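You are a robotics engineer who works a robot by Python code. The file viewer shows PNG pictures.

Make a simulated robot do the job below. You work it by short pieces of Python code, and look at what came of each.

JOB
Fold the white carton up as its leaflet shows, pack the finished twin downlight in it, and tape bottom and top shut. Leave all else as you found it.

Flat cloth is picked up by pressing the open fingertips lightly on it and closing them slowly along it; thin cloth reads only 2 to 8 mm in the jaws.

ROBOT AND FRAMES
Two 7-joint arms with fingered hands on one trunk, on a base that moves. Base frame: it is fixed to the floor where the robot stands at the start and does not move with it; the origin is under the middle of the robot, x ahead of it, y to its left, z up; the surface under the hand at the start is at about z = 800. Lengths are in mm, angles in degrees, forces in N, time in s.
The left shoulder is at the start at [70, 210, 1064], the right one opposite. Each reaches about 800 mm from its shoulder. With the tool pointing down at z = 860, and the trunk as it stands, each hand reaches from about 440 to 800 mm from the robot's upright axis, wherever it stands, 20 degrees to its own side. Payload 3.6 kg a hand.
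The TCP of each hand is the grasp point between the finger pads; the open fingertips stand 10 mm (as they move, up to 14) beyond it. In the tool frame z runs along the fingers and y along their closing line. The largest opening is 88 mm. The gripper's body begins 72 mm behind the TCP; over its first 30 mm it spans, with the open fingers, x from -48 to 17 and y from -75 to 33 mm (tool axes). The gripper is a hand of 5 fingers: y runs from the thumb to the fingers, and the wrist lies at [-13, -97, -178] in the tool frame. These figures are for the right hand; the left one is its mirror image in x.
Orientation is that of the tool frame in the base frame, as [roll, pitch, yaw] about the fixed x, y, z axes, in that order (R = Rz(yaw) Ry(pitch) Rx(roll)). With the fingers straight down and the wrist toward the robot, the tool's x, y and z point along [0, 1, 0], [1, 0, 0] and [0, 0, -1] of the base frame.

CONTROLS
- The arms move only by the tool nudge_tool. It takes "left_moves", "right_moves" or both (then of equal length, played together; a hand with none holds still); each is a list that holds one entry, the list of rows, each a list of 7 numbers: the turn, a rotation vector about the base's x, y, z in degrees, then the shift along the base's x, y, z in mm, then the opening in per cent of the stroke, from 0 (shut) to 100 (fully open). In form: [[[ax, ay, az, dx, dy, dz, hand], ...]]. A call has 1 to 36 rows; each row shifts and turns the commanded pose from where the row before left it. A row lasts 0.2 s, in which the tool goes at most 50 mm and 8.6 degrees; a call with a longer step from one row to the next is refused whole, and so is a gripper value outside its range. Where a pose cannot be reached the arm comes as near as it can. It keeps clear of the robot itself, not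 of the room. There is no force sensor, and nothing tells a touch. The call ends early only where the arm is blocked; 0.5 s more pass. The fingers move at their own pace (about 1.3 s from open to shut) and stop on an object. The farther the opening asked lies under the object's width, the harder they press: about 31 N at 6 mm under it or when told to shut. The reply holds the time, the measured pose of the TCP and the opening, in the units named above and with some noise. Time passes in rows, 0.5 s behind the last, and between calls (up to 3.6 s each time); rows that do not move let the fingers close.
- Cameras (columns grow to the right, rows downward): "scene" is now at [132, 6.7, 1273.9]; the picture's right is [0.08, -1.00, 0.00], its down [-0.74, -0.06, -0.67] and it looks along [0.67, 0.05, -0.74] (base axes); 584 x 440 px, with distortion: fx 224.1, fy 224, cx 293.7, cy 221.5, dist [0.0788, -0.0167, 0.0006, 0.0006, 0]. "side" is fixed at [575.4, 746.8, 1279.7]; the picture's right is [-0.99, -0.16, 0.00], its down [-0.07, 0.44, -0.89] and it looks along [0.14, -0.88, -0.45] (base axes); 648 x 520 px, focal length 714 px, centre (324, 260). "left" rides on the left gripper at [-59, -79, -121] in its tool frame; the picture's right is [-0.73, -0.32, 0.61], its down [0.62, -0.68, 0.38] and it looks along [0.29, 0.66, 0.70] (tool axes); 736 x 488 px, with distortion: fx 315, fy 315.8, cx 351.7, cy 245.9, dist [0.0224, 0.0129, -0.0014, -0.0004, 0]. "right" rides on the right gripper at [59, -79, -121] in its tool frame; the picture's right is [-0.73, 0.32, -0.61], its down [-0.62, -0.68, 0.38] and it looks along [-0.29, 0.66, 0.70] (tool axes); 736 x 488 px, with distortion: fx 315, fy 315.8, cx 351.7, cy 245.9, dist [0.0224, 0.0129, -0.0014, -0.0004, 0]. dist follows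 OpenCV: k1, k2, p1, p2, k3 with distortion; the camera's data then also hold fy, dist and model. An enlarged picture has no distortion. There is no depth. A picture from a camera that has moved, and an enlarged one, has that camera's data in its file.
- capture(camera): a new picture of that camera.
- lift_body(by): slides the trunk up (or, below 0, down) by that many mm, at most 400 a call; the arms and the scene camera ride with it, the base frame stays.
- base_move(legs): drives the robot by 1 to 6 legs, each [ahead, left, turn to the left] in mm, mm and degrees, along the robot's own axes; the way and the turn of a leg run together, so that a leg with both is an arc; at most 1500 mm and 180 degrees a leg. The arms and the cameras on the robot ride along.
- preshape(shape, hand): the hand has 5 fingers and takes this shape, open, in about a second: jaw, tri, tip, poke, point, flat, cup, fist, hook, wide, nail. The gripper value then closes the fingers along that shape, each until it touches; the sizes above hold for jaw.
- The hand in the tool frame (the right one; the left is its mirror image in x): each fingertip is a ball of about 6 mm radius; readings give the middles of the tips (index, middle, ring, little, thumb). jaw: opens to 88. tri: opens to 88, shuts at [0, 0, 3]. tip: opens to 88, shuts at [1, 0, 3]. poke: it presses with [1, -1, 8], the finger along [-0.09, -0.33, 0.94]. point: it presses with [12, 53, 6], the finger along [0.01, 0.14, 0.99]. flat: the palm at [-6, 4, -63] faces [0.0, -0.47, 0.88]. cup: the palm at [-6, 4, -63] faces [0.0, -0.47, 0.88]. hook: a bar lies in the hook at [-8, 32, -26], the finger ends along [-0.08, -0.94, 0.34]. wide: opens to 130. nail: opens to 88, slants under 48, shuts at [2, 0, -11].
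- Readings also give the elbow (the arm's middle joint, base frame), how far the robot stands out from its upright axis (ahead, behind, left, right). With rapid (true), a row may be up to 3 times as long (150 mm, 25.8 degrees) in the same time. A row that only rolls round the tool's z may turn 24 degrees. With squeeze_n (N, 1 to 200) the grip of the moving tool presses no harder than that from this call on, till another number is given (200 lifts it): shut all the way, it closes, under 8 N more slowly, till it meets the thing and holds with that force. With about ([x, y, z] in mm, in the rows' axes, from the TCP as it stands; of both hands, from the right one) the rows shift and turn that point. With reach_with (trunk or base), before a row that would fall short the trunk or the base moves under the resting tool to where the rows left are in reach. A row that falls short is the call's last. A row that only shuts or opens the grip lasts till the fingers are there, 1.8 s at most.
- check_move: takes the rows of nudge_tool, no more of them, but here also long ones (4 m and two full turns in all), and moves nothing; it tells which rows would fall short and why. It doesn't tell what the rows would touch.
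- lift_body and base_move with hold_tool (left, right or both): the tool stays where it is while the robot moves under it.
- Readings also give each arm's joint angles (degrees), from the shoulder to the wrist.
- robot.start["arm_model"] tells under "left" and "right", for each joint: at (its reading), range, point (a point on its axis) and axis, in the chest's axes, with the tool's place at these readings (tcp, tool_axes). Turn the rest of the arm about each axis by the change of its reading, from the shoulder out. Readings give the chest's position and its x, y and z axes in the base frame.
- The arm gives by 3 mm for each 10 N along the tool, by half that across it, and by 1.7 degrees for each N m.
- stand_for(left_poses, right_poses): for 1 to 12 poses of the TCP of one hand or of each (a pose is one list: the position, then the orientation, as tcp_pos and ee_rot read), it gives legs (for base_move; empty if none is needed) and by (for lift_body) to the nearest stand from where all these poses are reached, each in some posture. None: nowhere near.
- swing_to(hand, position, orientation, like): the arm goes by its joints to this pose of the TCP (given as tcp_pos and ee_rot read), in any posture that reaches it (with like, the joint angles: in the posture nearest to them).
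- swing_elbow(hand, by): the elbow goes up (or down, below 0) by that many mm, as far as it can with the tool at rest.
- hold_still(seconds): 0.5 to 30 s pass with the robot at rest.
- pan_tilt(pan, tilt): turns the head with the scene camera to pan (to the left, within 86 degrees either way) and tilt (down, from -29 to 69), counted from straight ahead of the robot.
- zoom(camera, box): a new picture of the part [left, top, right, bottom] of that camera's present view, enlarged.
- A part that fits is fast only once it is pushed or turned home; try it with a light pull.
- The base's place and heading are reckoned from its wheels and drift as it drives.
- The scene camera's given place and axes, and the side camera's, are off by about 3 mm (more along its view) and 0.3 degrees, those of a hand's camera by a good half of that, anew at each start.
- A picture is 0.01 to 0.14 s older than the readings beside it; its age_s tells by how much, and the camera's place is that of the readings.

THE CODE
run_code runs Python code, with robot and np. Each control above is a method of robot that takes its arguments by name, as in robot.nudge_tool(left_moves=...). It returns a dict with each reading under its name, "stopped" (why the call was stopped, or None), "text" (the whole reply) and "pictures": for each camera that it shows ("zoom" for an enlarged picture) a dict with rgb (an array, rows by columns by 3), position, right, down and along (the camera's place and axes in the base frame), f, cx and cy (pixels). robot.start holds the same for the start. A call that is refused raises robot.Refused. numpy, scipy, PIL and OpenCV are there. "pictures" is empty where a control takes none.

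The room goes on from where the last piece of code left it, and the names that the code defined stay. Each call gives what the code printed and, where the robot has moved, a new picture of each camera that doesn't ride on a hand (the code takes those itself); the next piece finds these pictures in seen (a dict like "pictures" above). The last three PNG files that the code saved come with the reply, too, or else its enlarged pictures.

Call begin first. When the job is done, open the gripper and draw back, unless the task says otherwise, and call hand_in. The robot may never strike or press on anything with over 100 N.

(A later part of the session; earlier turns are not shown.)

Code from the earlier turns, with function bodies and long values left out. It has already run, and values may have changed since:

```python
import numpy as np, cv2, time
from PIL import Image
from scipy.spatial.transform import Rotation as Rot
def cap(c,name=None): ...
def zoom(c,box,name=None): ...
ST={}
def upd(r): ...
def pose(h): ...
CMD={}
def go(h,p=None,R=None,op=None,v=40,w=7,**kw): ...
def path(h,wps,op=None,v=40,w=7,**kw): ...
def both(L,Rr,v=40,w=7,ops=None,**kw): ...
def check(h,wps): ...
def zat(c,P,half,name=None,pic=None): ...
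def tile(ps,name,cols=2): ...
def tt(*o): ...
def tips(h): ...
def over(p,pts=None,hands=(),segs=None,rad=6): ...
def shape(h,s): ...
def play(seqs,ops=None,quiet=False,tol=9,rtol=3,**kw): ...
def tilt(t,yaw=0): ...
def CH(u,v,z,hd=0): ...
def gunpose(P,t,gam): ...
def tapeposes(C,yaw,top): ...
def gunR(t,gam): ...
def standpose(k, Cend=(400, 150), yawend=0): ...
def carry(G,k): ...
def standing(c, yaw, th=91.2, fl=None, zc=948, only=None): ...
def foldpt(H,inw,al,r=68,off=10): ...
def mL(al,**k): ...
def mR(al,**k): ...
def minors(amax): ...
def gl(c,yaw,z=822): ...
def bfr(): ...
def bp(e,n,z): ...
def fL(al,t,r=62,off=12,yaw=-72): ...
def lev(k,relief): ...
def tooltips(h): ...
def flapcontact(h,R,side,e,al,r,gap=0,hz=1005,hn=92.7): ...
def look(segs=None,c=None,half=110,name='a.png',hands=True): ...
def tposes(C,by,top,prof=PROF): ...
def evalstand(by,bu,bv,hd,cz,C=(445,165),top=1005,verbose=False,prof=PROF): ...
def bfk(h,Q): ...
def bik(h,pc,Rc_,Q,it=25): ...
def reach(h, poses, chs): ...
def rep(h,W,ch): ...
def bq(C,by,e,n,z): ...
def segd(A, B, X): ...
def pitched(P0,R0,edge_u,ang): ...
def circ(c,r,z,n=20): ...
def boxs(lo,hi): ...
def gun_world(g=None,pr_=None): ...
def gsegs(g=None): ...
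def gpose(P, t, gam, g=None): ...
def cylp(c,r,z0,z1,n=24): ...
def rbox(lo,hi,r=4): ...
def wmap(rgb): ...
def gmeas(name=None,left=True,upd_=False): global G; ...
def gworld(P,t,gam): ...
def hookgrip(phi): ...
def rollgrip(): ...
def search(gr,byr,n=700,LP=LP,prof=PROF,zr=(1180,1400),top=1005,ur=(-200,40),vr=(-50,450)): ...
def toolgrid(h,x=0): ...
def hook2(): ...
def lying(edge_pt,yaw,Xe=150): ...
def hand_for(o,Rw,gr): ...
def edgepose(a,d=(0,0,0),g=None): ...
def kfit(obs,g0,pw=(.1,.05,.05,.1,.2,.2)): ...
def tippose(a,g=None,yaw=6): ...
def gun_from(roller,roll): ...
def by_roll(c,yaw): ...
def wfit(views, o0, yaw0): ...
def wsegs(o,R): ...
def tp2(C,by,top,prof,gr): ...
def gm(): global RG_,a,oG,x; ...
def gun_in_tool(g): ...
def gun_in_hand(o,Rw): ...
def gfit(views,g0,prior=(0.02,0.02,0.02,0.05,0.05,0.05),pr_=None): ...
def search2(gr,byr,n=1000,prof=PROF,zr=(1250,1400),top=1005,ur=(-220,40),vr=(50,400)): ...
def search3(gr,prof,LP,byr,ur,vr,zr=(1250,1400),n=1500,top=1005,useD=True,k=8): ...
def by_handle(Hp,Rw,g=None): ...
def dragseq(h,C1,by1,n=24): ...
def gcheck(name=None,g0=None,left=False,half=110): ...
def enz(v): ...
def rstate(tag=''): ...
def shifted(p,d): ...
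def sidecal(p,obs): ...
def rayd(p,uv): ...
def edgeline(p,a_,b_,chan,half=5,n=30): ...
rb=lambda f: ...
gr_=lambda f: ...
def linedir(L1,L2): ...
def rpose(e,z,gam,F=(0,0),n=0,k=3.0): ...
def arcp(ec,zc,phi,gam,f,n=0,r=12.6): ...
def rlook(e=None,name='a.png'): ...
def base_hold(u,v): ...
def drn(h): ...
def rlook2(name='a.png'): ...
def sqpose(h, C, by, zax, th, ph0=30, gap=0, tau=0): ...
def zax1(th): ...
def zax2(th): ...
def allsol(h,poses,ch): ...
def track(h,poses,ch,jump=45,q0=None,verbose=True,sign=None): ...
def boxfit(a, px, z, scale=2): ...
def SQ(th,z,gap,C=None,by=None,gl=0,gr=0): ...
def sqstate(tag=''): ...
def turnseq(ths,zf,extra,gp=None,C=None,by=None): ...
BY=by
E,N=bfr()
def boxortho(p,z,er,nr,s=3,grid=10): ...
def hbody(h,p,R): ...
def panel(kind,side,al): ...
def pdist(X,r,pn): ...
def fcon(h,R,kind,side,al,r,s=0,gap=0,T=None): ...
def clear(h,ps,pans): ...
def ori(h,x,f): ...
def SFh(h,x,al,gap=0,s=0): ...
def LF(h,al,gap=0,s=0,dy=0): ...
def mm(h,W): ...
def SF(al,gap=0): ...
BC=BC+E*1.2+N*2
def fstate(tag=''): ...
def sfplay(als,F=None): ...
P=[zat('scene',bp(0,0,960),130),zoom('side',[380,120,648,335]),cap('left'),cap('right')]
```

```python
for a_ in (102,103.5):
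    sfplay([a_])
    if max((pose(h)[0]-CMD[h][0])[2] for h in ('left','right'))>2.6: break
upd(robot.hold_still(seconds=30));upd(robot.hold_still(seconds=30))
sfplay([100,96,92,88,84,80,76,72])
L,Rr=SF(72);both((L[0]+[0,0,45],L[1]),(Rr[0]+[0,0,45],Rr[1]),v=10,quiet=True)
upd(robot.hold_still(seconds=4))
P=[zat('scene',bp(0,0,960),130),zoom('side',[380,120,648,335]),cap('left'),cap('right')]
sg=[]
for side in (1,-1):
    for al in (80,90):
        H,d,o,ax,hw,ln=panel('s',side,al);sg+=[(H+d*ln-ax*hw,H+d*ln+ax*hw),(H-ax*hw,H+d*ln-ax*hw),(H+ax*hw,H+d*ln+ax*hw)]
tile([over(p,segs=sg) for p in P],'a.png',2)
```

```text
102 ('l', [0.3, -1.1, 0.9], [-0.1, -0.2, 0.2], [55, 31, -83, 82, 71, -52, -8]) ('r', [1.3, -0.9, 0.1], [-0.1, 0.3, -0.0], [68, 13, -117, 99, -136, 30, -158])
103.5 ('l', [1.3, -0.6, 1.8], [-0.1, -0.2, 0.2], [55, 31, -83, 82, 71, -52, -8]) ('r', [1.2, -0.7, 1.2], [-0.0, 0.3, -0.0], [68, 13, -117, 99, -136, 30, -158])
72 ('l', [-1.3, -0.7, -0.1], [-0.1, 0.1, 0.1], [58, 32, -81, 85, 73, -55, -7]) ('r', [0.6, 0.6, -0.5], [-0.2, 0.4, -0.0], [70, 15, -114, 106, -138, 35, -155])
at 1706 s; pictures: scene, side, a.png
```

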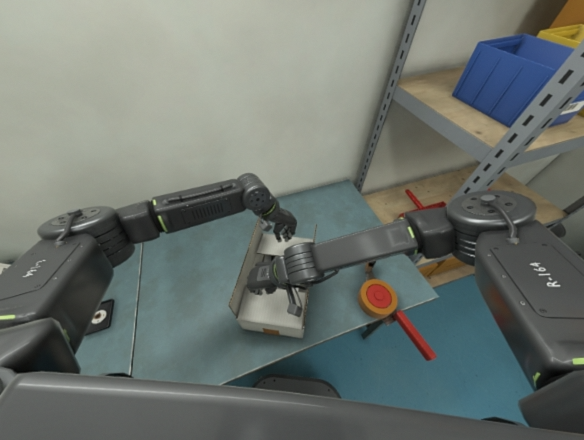

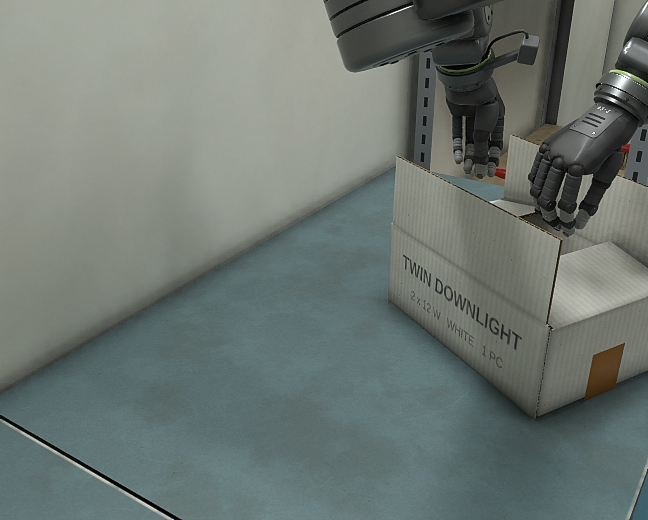

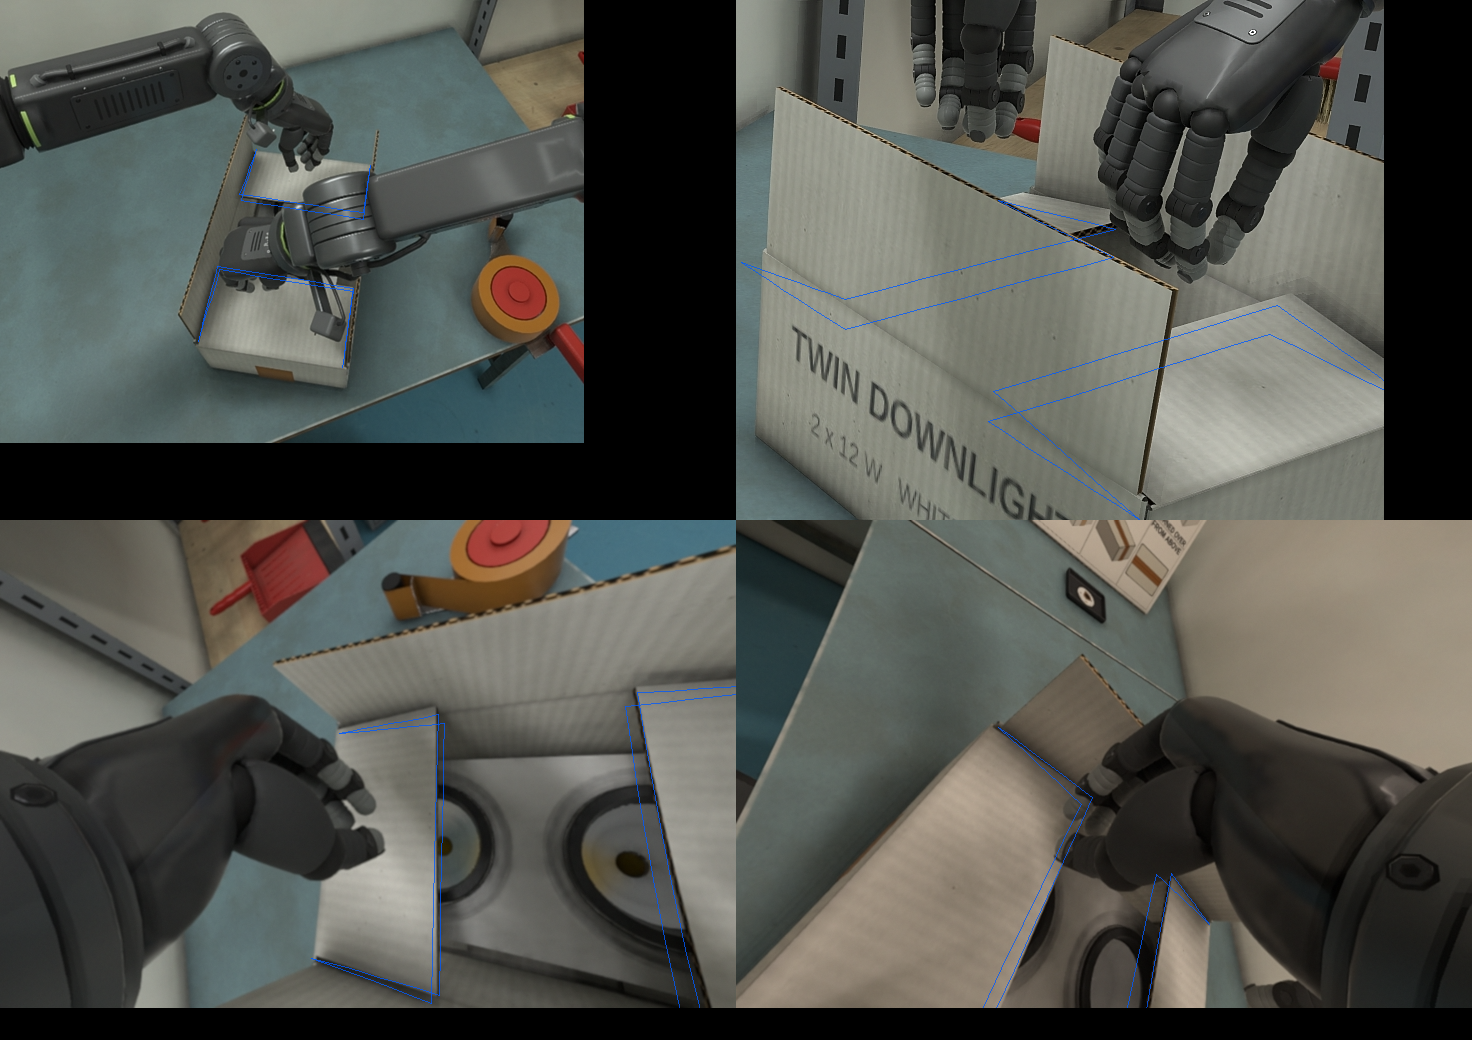

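```python
both((CMD['left'][0]+[0,0,75],None),(CMD['right'][0]+[0,0,60],None),v=15,quiet=True)
def LF(h,al,gap=0,s=0,dy=15,r=None):
    f=np.clip(al/90,0,1);side=1 if h=='left' else -1
    return fcon(h,tilt(40-12*f,BY-90-side*(90-dy)),'l',side,al,(70-12*f) if r is None else r,s,gap)
Rr=LF('right',0,25,5)
W=[(bp(-60,-130,1055),Rr[1]),(Rr[0]+[0,0,50],Rr[1]),Rr]
r=check('right',W+[LF('right',a,0,5) for a in (0,45,90)])
RW=tilt(0,BY-98)
r2=check('left',[(bp(0,33,1060),RW),(bp(0,33,910),RW)])
if 'every row' in r['text']: path('right',W,v=20,w=5)
if 'every row' in r2['text']:
    go('left',bp(0,33,1060),RW,v=20,w=5);shape('left','wide');print(tooltips('left').round(1).tolist())
P=[zat('scene',bp(0,0,1000),130),cap('side'),cap('left'),cap('right')];tile(P,'a.png',2)
```

```text
right every row is in reach
right fingertips at the last pose, as now bent (base frame): [[456.0, -37.0, 929.0], [462.0, -51.0, 929.0], [467.0, -63.0, 932.0], [468.0, -76.0, 942.0], [442.0, -49.0, 922.0]]
left left hand would fall short: row 1, 2 (row 1: the arm would meet the other arm; short by 15.0 mm and 9.0 degrees; the last pose is in reach with the trunk moved by -100.0 mm; with reach_with the robot looks for a place from which the rows are in reach)
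left fingertips at the last pose, as now bent (base frame): [[502.0, -10.0, 908.0], [516.0, -3.0, 908.0], [527.0, 3.0, 911.0], [539.0, 9.0, 921.0], [497.0, 9.0, 908.0]]
right: p=[384.85  57.73 985.5 ] z=[ 42.  48. -77.] y=[52. 57. 64.] op=6.0 elb=[  62. -225. 1220.] q=[  51.   54.  -98.  104. -154.  -19. -155.] dp=[1.44 0.73 0.7 ] dr=[0.05 0.36 0.4 ]
  chest [  25.75  270.09 1350.6 ] t 1712.1
at 1712 s; pictures: scene, side, a.png
```

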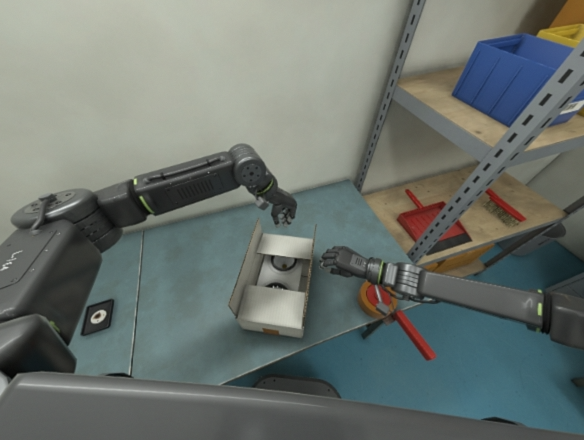

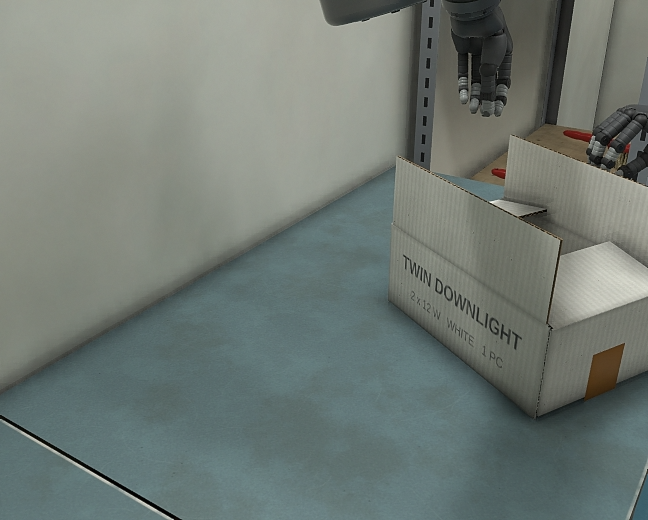

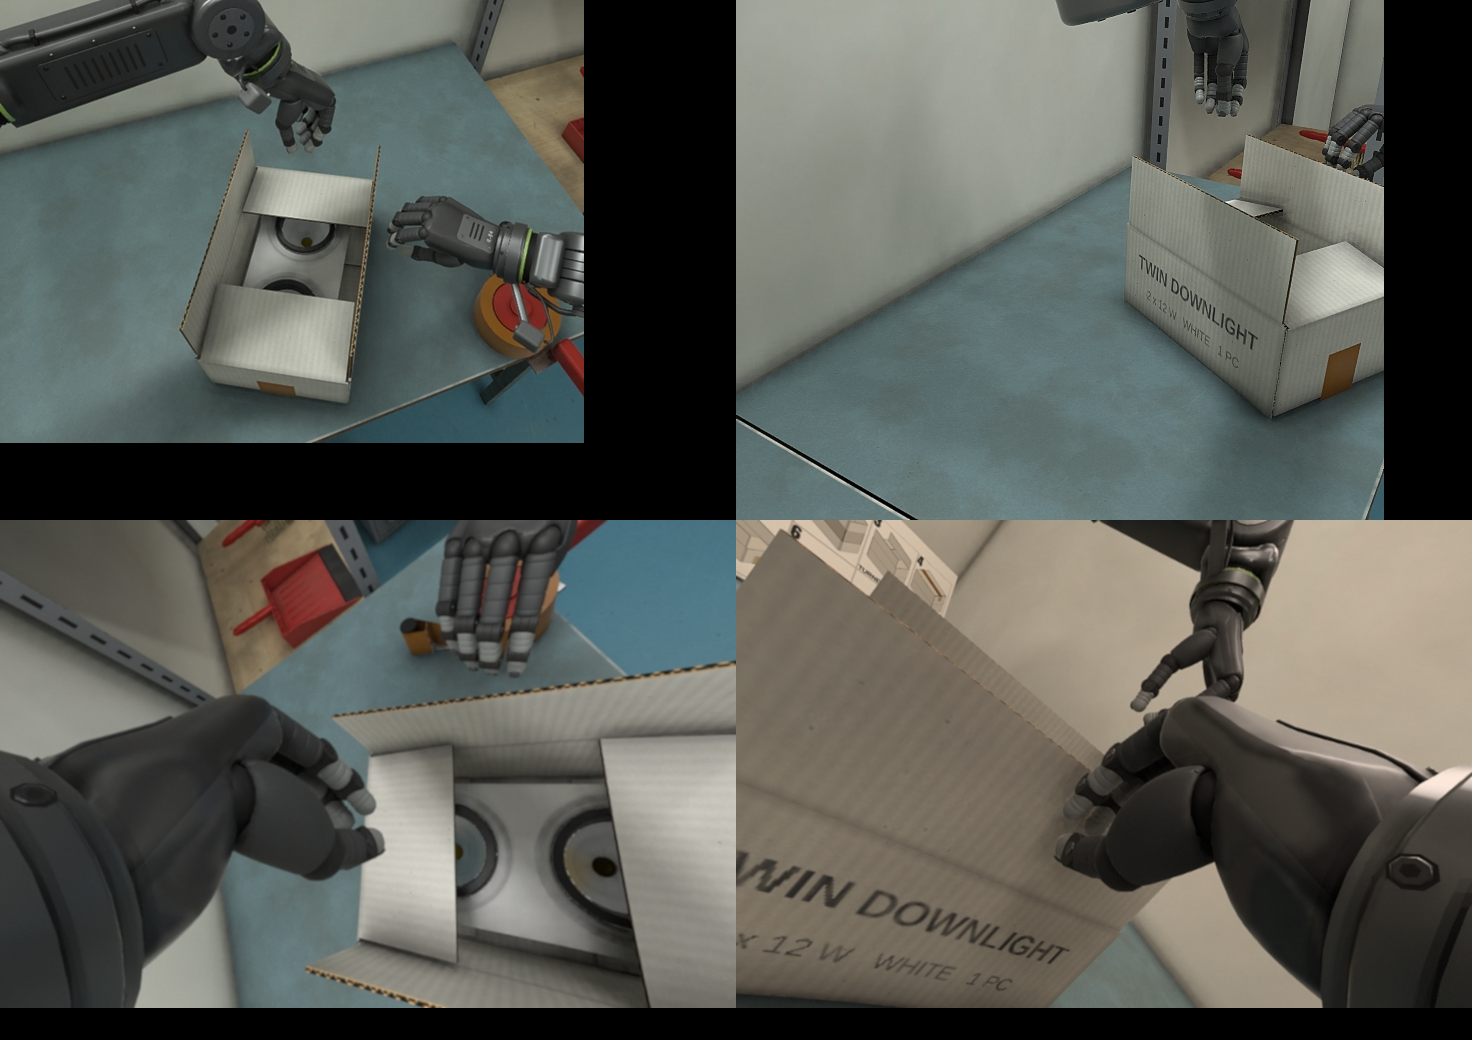

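```python
r2=check('left',[(bp(0,33,1045),RW),(bp(0,33,910),RW)])
if 'every row' in r2['text']:
    go('left',bp(0,33,1045),RW,v=20,w=5);shape('left','wide');print(tooltips('left').round(1).tolist())
    print(np.array([enz(t-BC) for t in tips('left')]).round())
P=[zat('scene',bp(0,0,1000),130),cap('side'),cap('left'),cap('right')];tile(P,'a.png',2)
```

```text
left every row is in reach
left fingertips at the last pose, as now bent (base frame): [[502.0, -10.0, 908.0], [516.0, -3.0, 908.0], [527.0, 3.0, 911.0], [539.0, 9.0, 921.0], [497.0, 9.0, 908.0]]
left: p=[ 458.32  205.54 1046.5 ] z=[   0.   -0. -100.] y=[ 82. -58.   0.] op=7.3 elb=[ 424.  562. 1229.] q=[ 56.  49. -81. 132.  27. -78.  71.] dp=[ 0.26 -1.64  1.5 ] dr=[-0.14 -0.02 -0.1 ]
  chest [  26.1   270.03 1351.4 ] t 1714.6
[[-5.1, 68.2, -11.3], [10.2, 67.1, -7.6], [22.7, 68.2, -11.7], [38.6, 59.7, -25.8], [0.8, -69.3, -10.1]]
[[  68.   17. 1058.]
 [  69.   32. 1054.]
 [  72.   44. 1058.]
 [  65.   61. 1072.]
 [ -68.   42. 1056.]]
at 1716 s; pictures: scene, side, a.png
```

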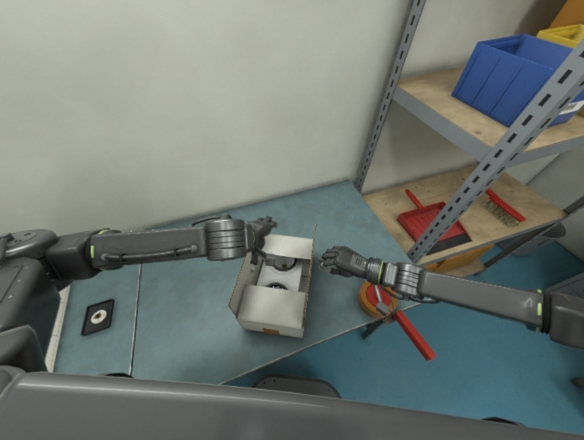

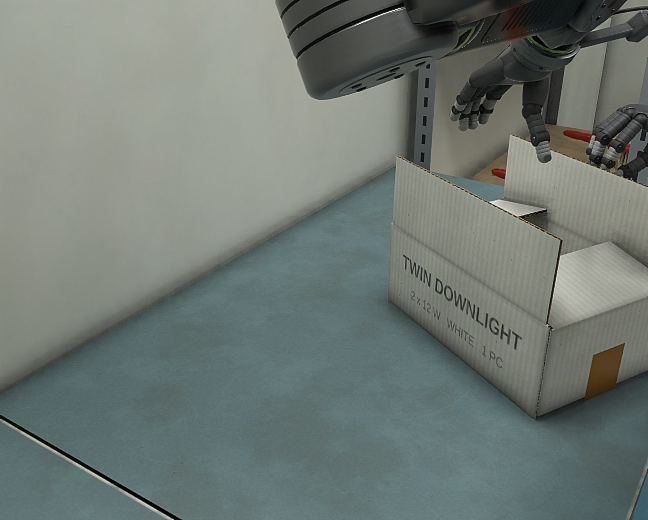

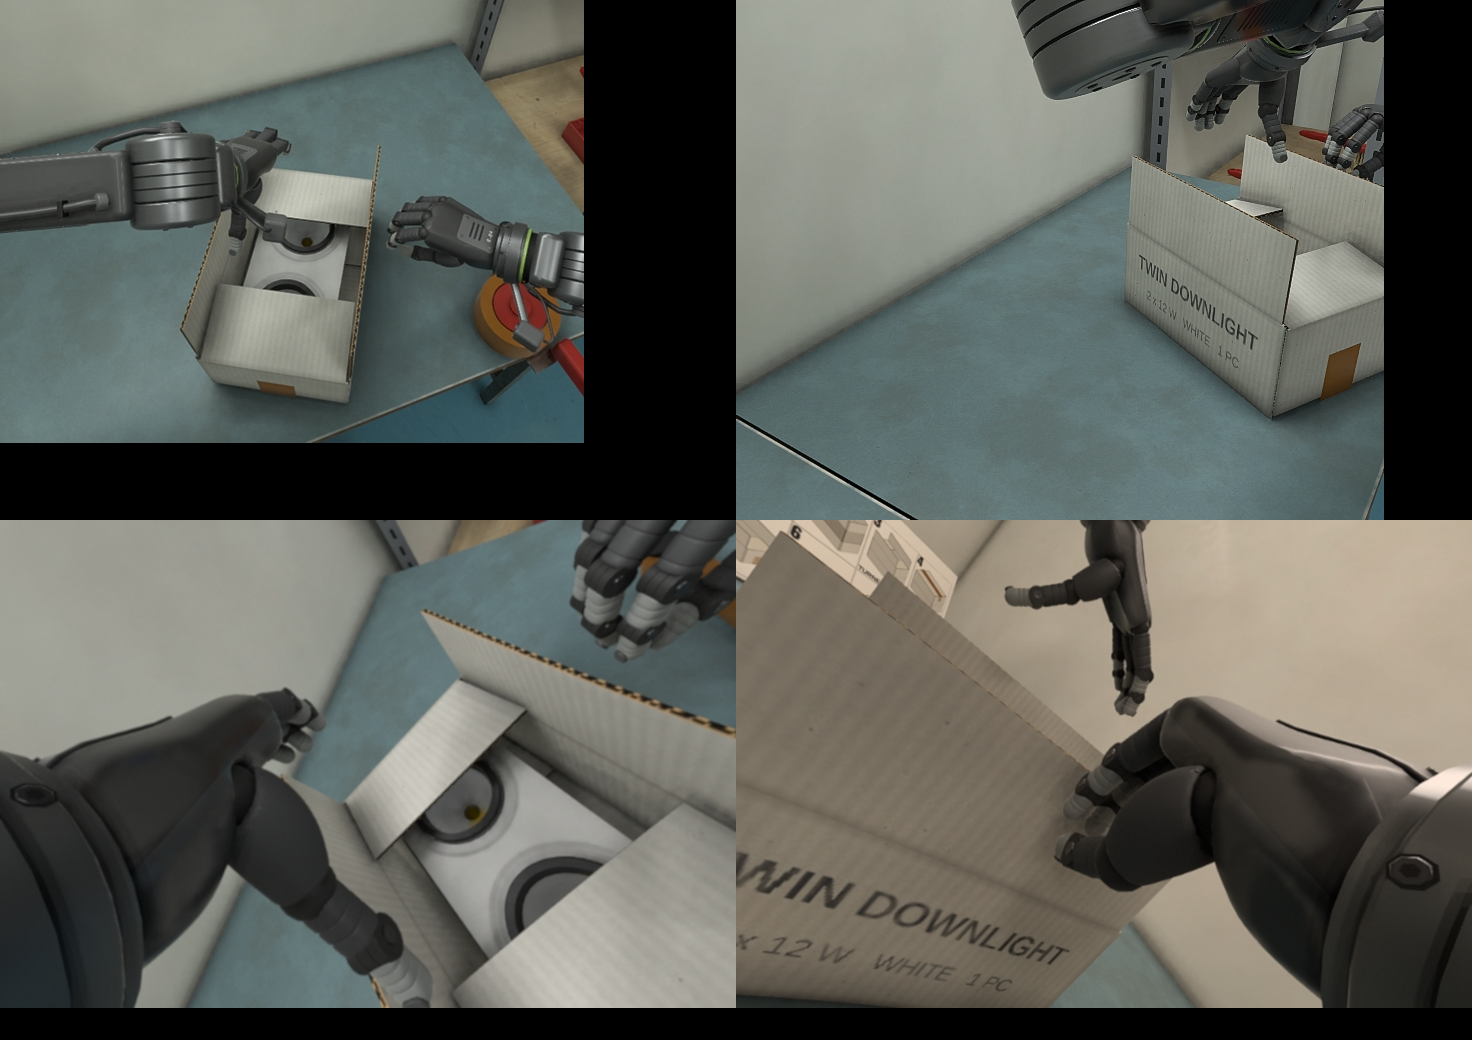

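```python
go('left',bp(0,33,940),RW,v=15,quiet=True);go('left',bp(0,33,901),RW,v=6,quiet=True);fstate();print(tips('left')[:,2].round())
go('right',*LF('right',0,3,5),v=6,quiet=True)
s0=cap('side')
def lfplay(h,als,**kw): play({h:[LF(h,a,**kw) for a in als]},quiet=True);fstate(als[-1])
lfplay('right',[0,3,6,9,12],s=5);lfplay('right',[15,18,21,24],s=5)
P=[zat('scene',bp(0,0,960),130),cap('side'),cap('left'),cap('right')];tile(P,'a.png',2)
def shift(a,b,box=(385,230,560,420)):
    g=[cv2.cvtColor(p['rgb'],cv2.COLOR_RGB2GRAY).astype('f4')[box[1]:box[3],box[0]:box[2]] for p in (a,b)];w=cv2.createHanningWindow(g[0].shape[::-1],cv2.CV_32F);return np.round(cv2.phaseCorrelate(g[0],g[1],w)[0],1)
print(shift(s0,P[1]))
```

```text
('l', [-0.3, -1.8, 0.8], [0.1, -0.3, -0.1], [41, 44, -87, 112, 8, -61, 75]) ('r', [0.6, 1.2, 1.2], [0.0, 0.4, 0.4], [51, 54, -98, 104, -154, -19, -155])
[914. 914. 916. 933. 915.]
12 ('l', [-1.9, -1.0, 1.2], [0.1, -0.3, -0.0], [41, 44, -87, 112, 8, -61, 75]) ('r', [0.3, -0.5, -1.6], [-0.0, 0.3, 0.3], [50, 48, -95, 104, -153, -12, -156])
24 ('l', [-2.0, -1.2, 1.1], [0.1, -0.2, -0.2], [41, 44, -87, 112, 8, -61, 75]) ('r', [0.5, -0.1, 1.9], [-0.0, 0.3, 0.3], [50, 46, -95, 104, -152, -8, -156])
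[-8.1  2. ]
at 1724 s; pictures: scene, side, a.png
```

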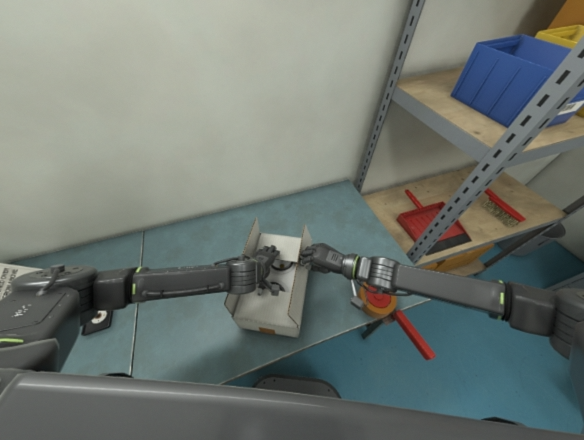

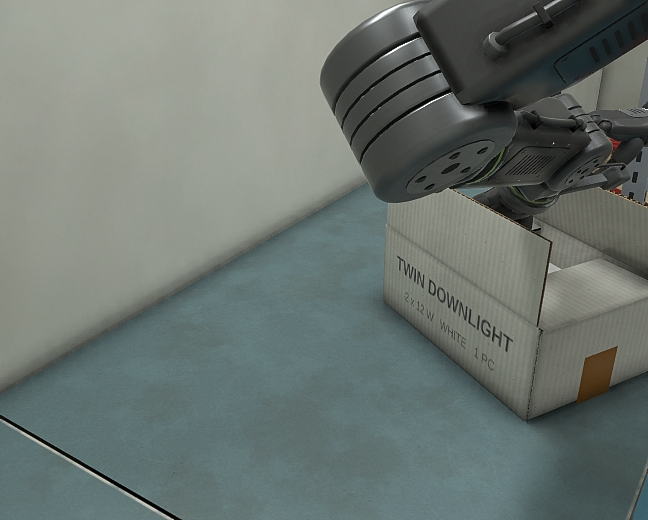

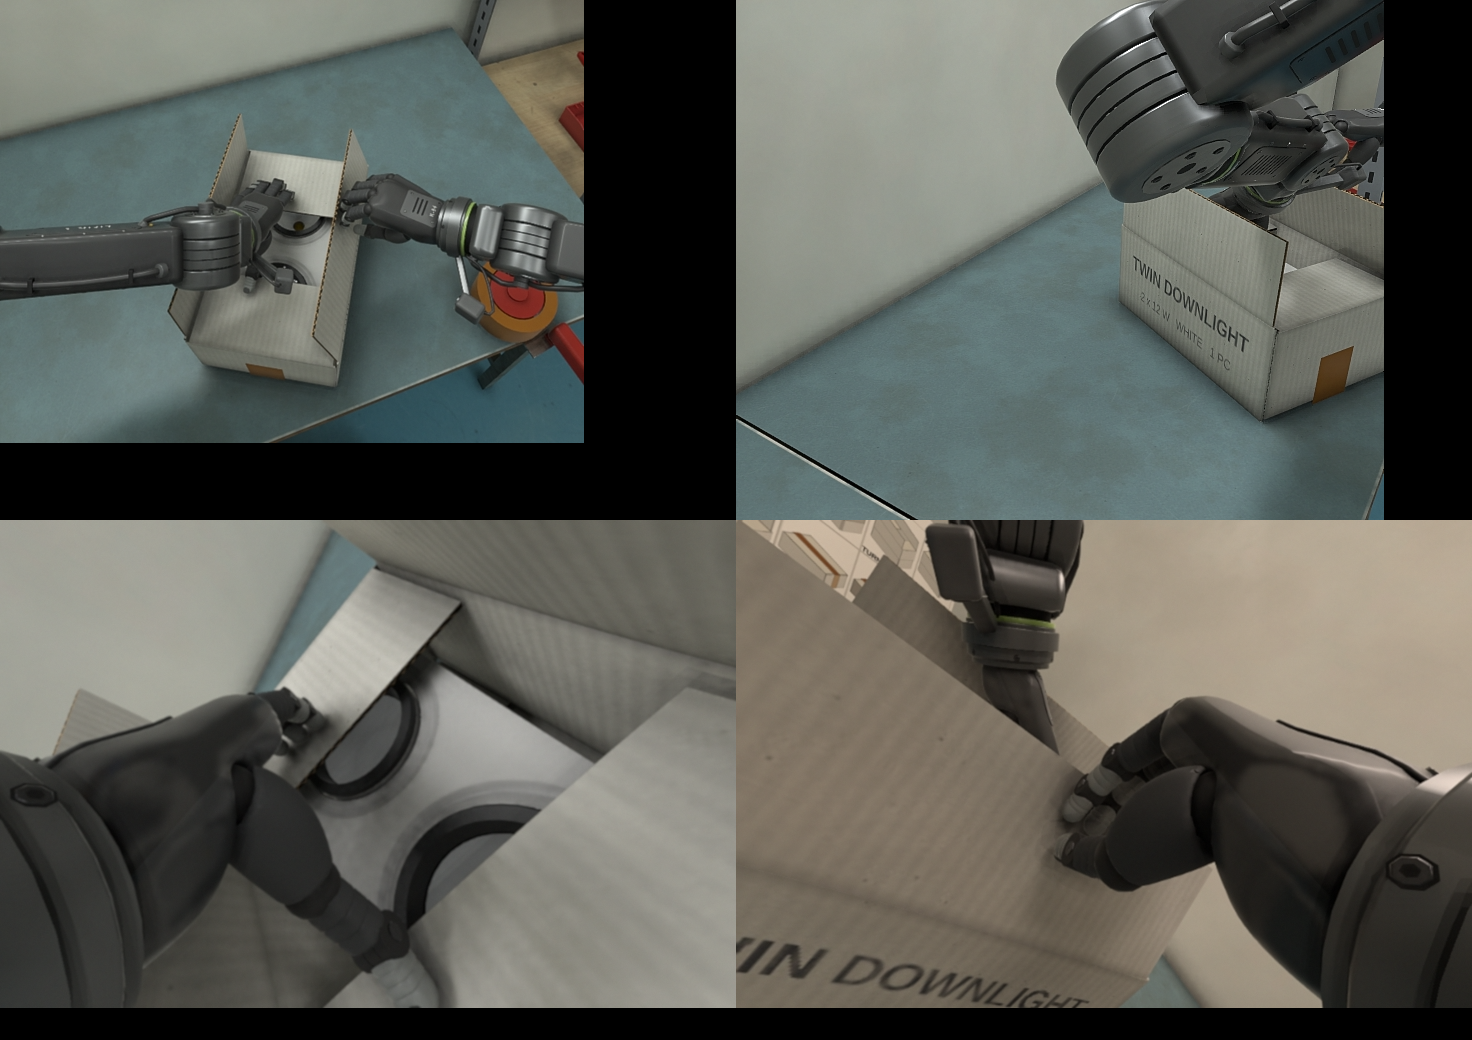

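```python
play({'right':[LF('right',a,s=5) for a in (20,16,12,8)]+[LF('right',4,6,5),LF('right',0,10,5)]},quiet=True)
go('left',bp(0,42,945),RW,v=8,quiet=True)
a=zat('scene',bp(0,10,1000),85);Image.fromarray(boxortho(a,1001,(-170,170),(-120,130),3,20)).save('a.png')
```

```text
at 1727 s; pictures: scene, side, a.png
```

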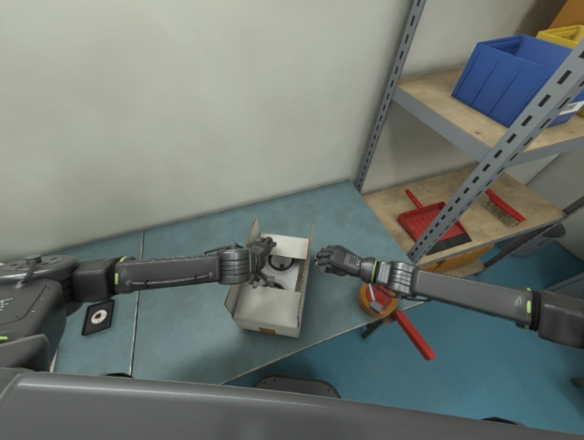

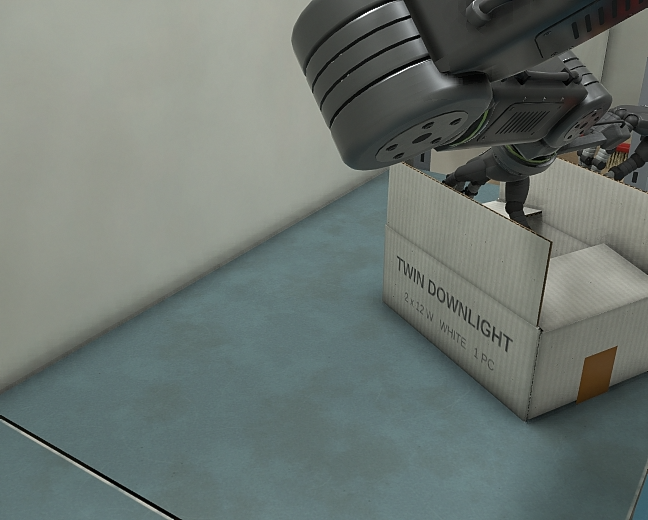

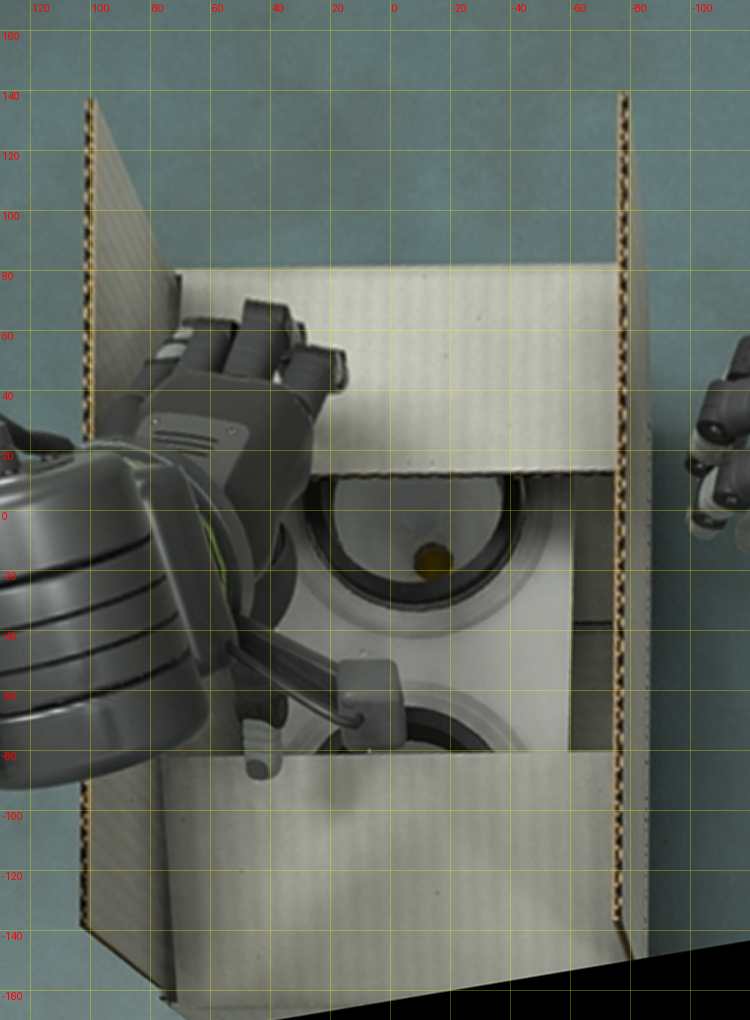

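```python
BC=BC+N*10.3;BY-=0.35;E,N=bfr();RW=tilt(0,BY-98)
go('left',bp(0,33,925),RW,v=8,quiet=True);go('left',bp(0,33,897),RW,v=6,quiet=True)
for z in np.arange(894,872,-2.0):
    go('left',bp(0,33,z),RW,v=3,quiet=True);dp=pose('left')[0]-CMD['left'][0];print(z,dp.round(1),tips('left')[[0,1,2,4],2].round())
    if dp[2]>4.6: break
P=[zat('scene',bp(0,0,960),130),cap('side'),cap('left'),cap('right')];tile(P,'a.png',2)
```

```text
894.0 [ 0.4 -1.   3. ] [909. 908. 911. 909.]
892.0 [-0.1 -0.5  2.1] [906. 907. 908. 907.]
890.0 [0.6 0.3 2.7] [904. 905. 907. 906.]
888.0 [-0.7 -1.5  2.4] [903. 903. 905. 903.]
886.0 [ 0.4 -0.7  4.9] [904. 905. 906. 903.]
at 1733 s; pictures: scene, side, a.png
```

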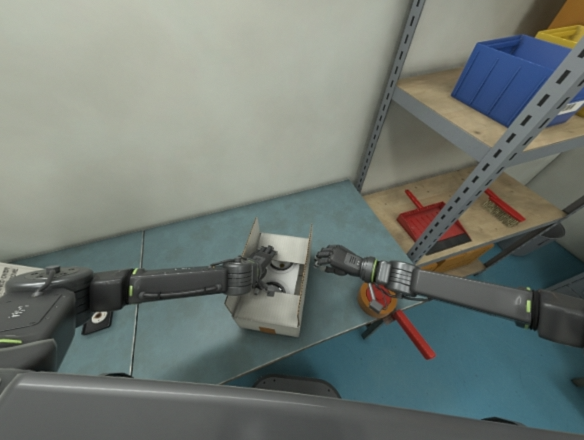

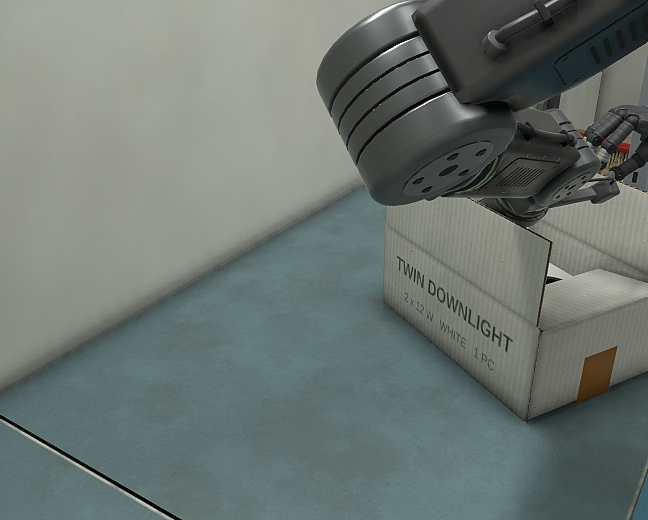

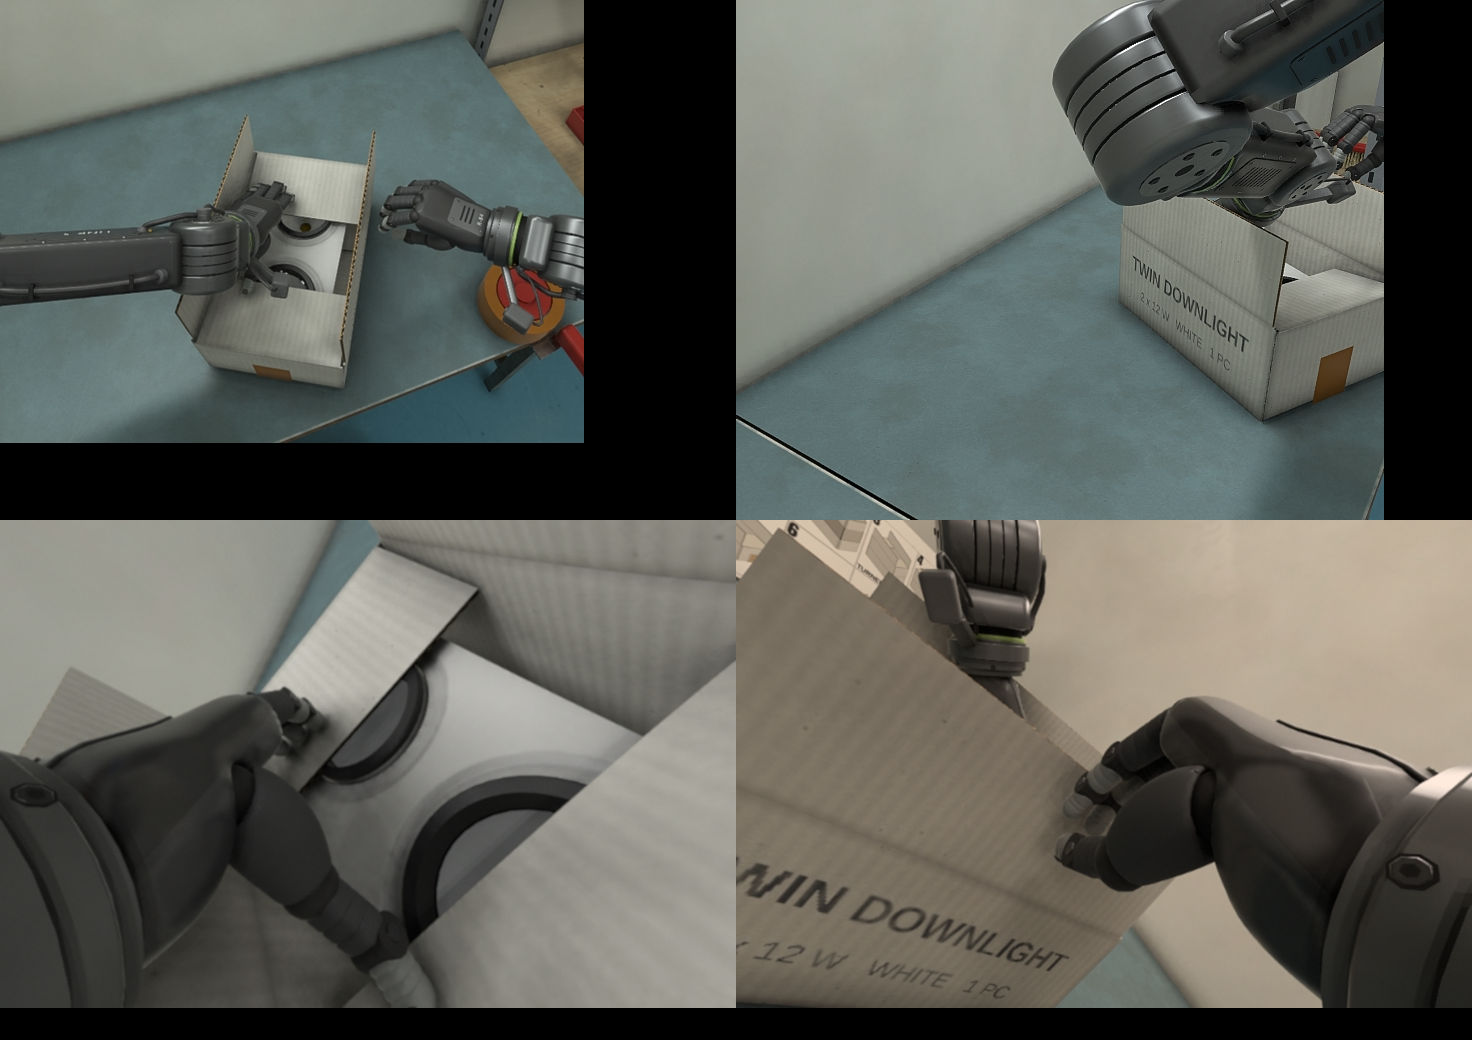

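```python
go('left',bp(0,33,884.5),RW,v=3,quiet=True)
go('right',*LF('right',2,3,5),v=6,quiet=True);s0=cap('side');BX=(385,300,560,420)
for als in ([3,6,9,12],[15,18,21,24],[27,30,33,36],[39,42,45,48]):
    lfplay('right',als,s=5);sh=shift(s0,cap('side'),BX);print(sh)
    if np.abs(sh).max()>2.5: break
P=[zat('scene',bp(0,0,960),130),cap('side'),cap('left'),cap('right')];tile(P,'a.png',2)
```

```text
12 ('l', [1.9, -1.2, 6.7], [-0.1, -1.8, 0.0], [41, 44, -88, 110, 5, -58, 76]) ('r', [1.7, -1.7, 0.2], [0.1, 0.1, 0.2], [48, 47, -94, 104, -152, -10, -157])
[-0.  0.]
24 ('l', [1.9, -1.2, 6.7], [0.1, -1.7, 0.2], [41, 44, -88, 110, 5, -58, 76]) ('r', [1.0, -2.3, -0.3], [-0.1, 0.4, 0.3], [49, 44, -94, 103, -152, -7, -157])
[-0.   0.1]
36 ('l', [1.6, -1.0, 5.5], [0.1, -1.7, 0.2], [41, 44, -88, 110, 5, -58, 76]) ('r', [0.2, -1.4, 0.3], [-0.0, 0.0, 0.3], [49, 42, -93, 102, -152, -4, -157])
[-0.1  0. ]
48 ('l', [1.2, -0.7, 5.9], [-0.0, -1.7, 0.2], [41, 44, -88, 110, 5, -58, 76]) ('r', [1.3, -0.4, 1.9], [-0.0, 0.2, 0.0], [49, 39, -93, 101, -152, -2, -157])
[-0.  0.]
at 1742 s; pictures: scene, side, a.png
```

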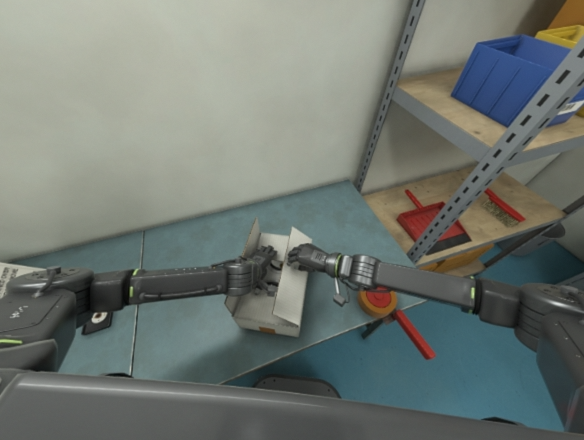

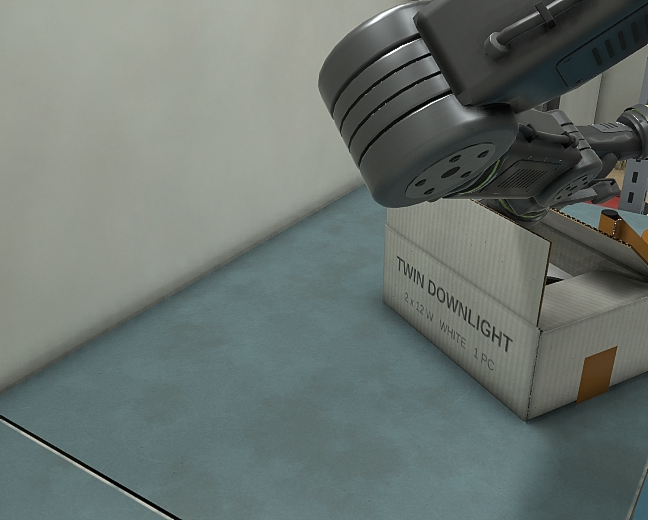

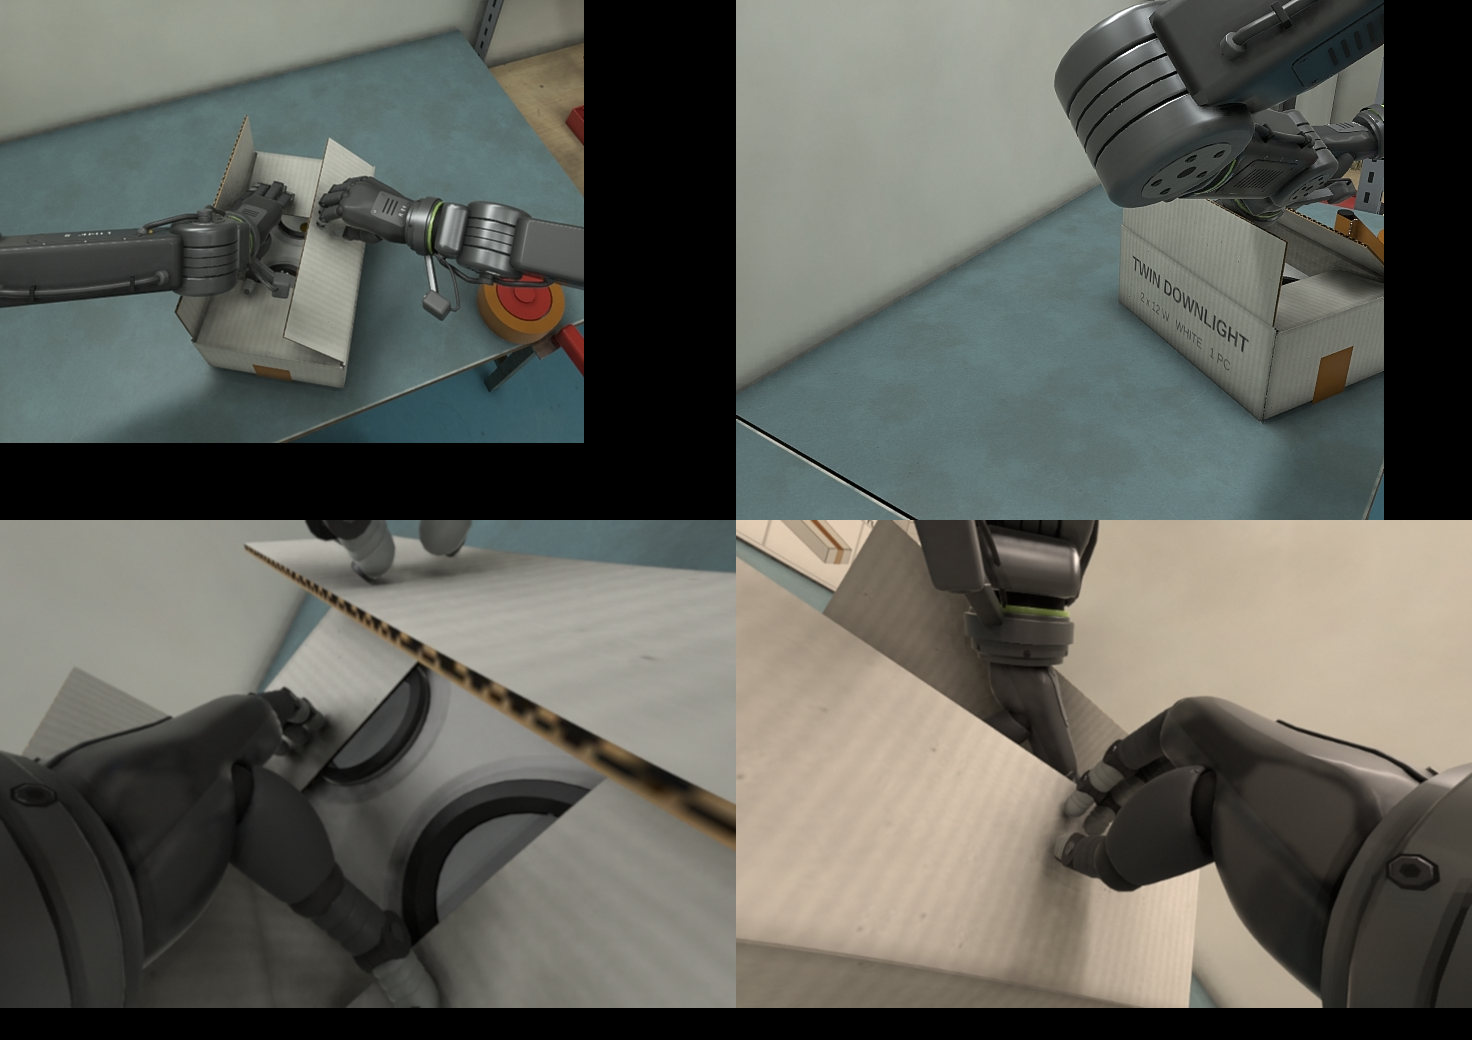

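```python
for als in ([51,54,57,60],[63,66,69,72,75],[78,81,84,87],[89,90.5]):
    lfplay('right',als,s=5);sh=shift(s0,cap('side'),BX);print(sh)
    if np.abs(sh).max()>2.5: break
print(np.array([enz(t-BC) for t in tips('right')]).round())
P=[zat('scene',bp(0,0,960),130),cap('side'),cap('left'),cap('right')];tile(P,'a.png',2)
```

```text
60 ('l', [1.5, -0.8, 5.8], [-0.0, -1.7, 0.2], [41, 44, -88, 110, 5, -58, 76]) ('r', [0.6, -0.0, 2.7], [0.1, 0.1, 0.0], [48, 37, -94, 99, -152, 0, -157])
[-0. -0.]
75 ('l', [1.3, -1.0, 5.7], [-0.0, -1.7, 0.2], [41, 44, -88, 110, 5, -58, 76]) ('r', [0.9, 0.4, 2.4], [-0.0, 0.2, 0.2], [49, 35, -95, 97, -152, 1, -157])
[-0.1  0. ]
87 ('l', [1.1, -0.5, 5.4], [-0.1, -1.9, 0.2], [41, 44, -88, 110, 5, -58, 76]) ('r', [0.8, 0.1, 3.8], [-0.1, 0.1, 0.2], [50, 34, -96, 95, -152, 2, -156])
[-0.  0.]
90.5 ('l', [1.8, -0.8, 6.7], [-0.1, -1.8, 0.0], [41, 44, -88, 110, 5, -58, 76]) ('r', [1.1, 0.6, 4.2], [0.0, 0.1, 0.3], [50, 33, -96, 95, -152, 2, -157])
[-0.1  0. ]
[[  1. -28. 934.]
 [ 15. -30. 933.]
 [ 29. -35. 937.]
 [ 40. -42. 946.]
 [  2. -44. 924.]]
at 1747 s; pictures: scene, side, a.png
```

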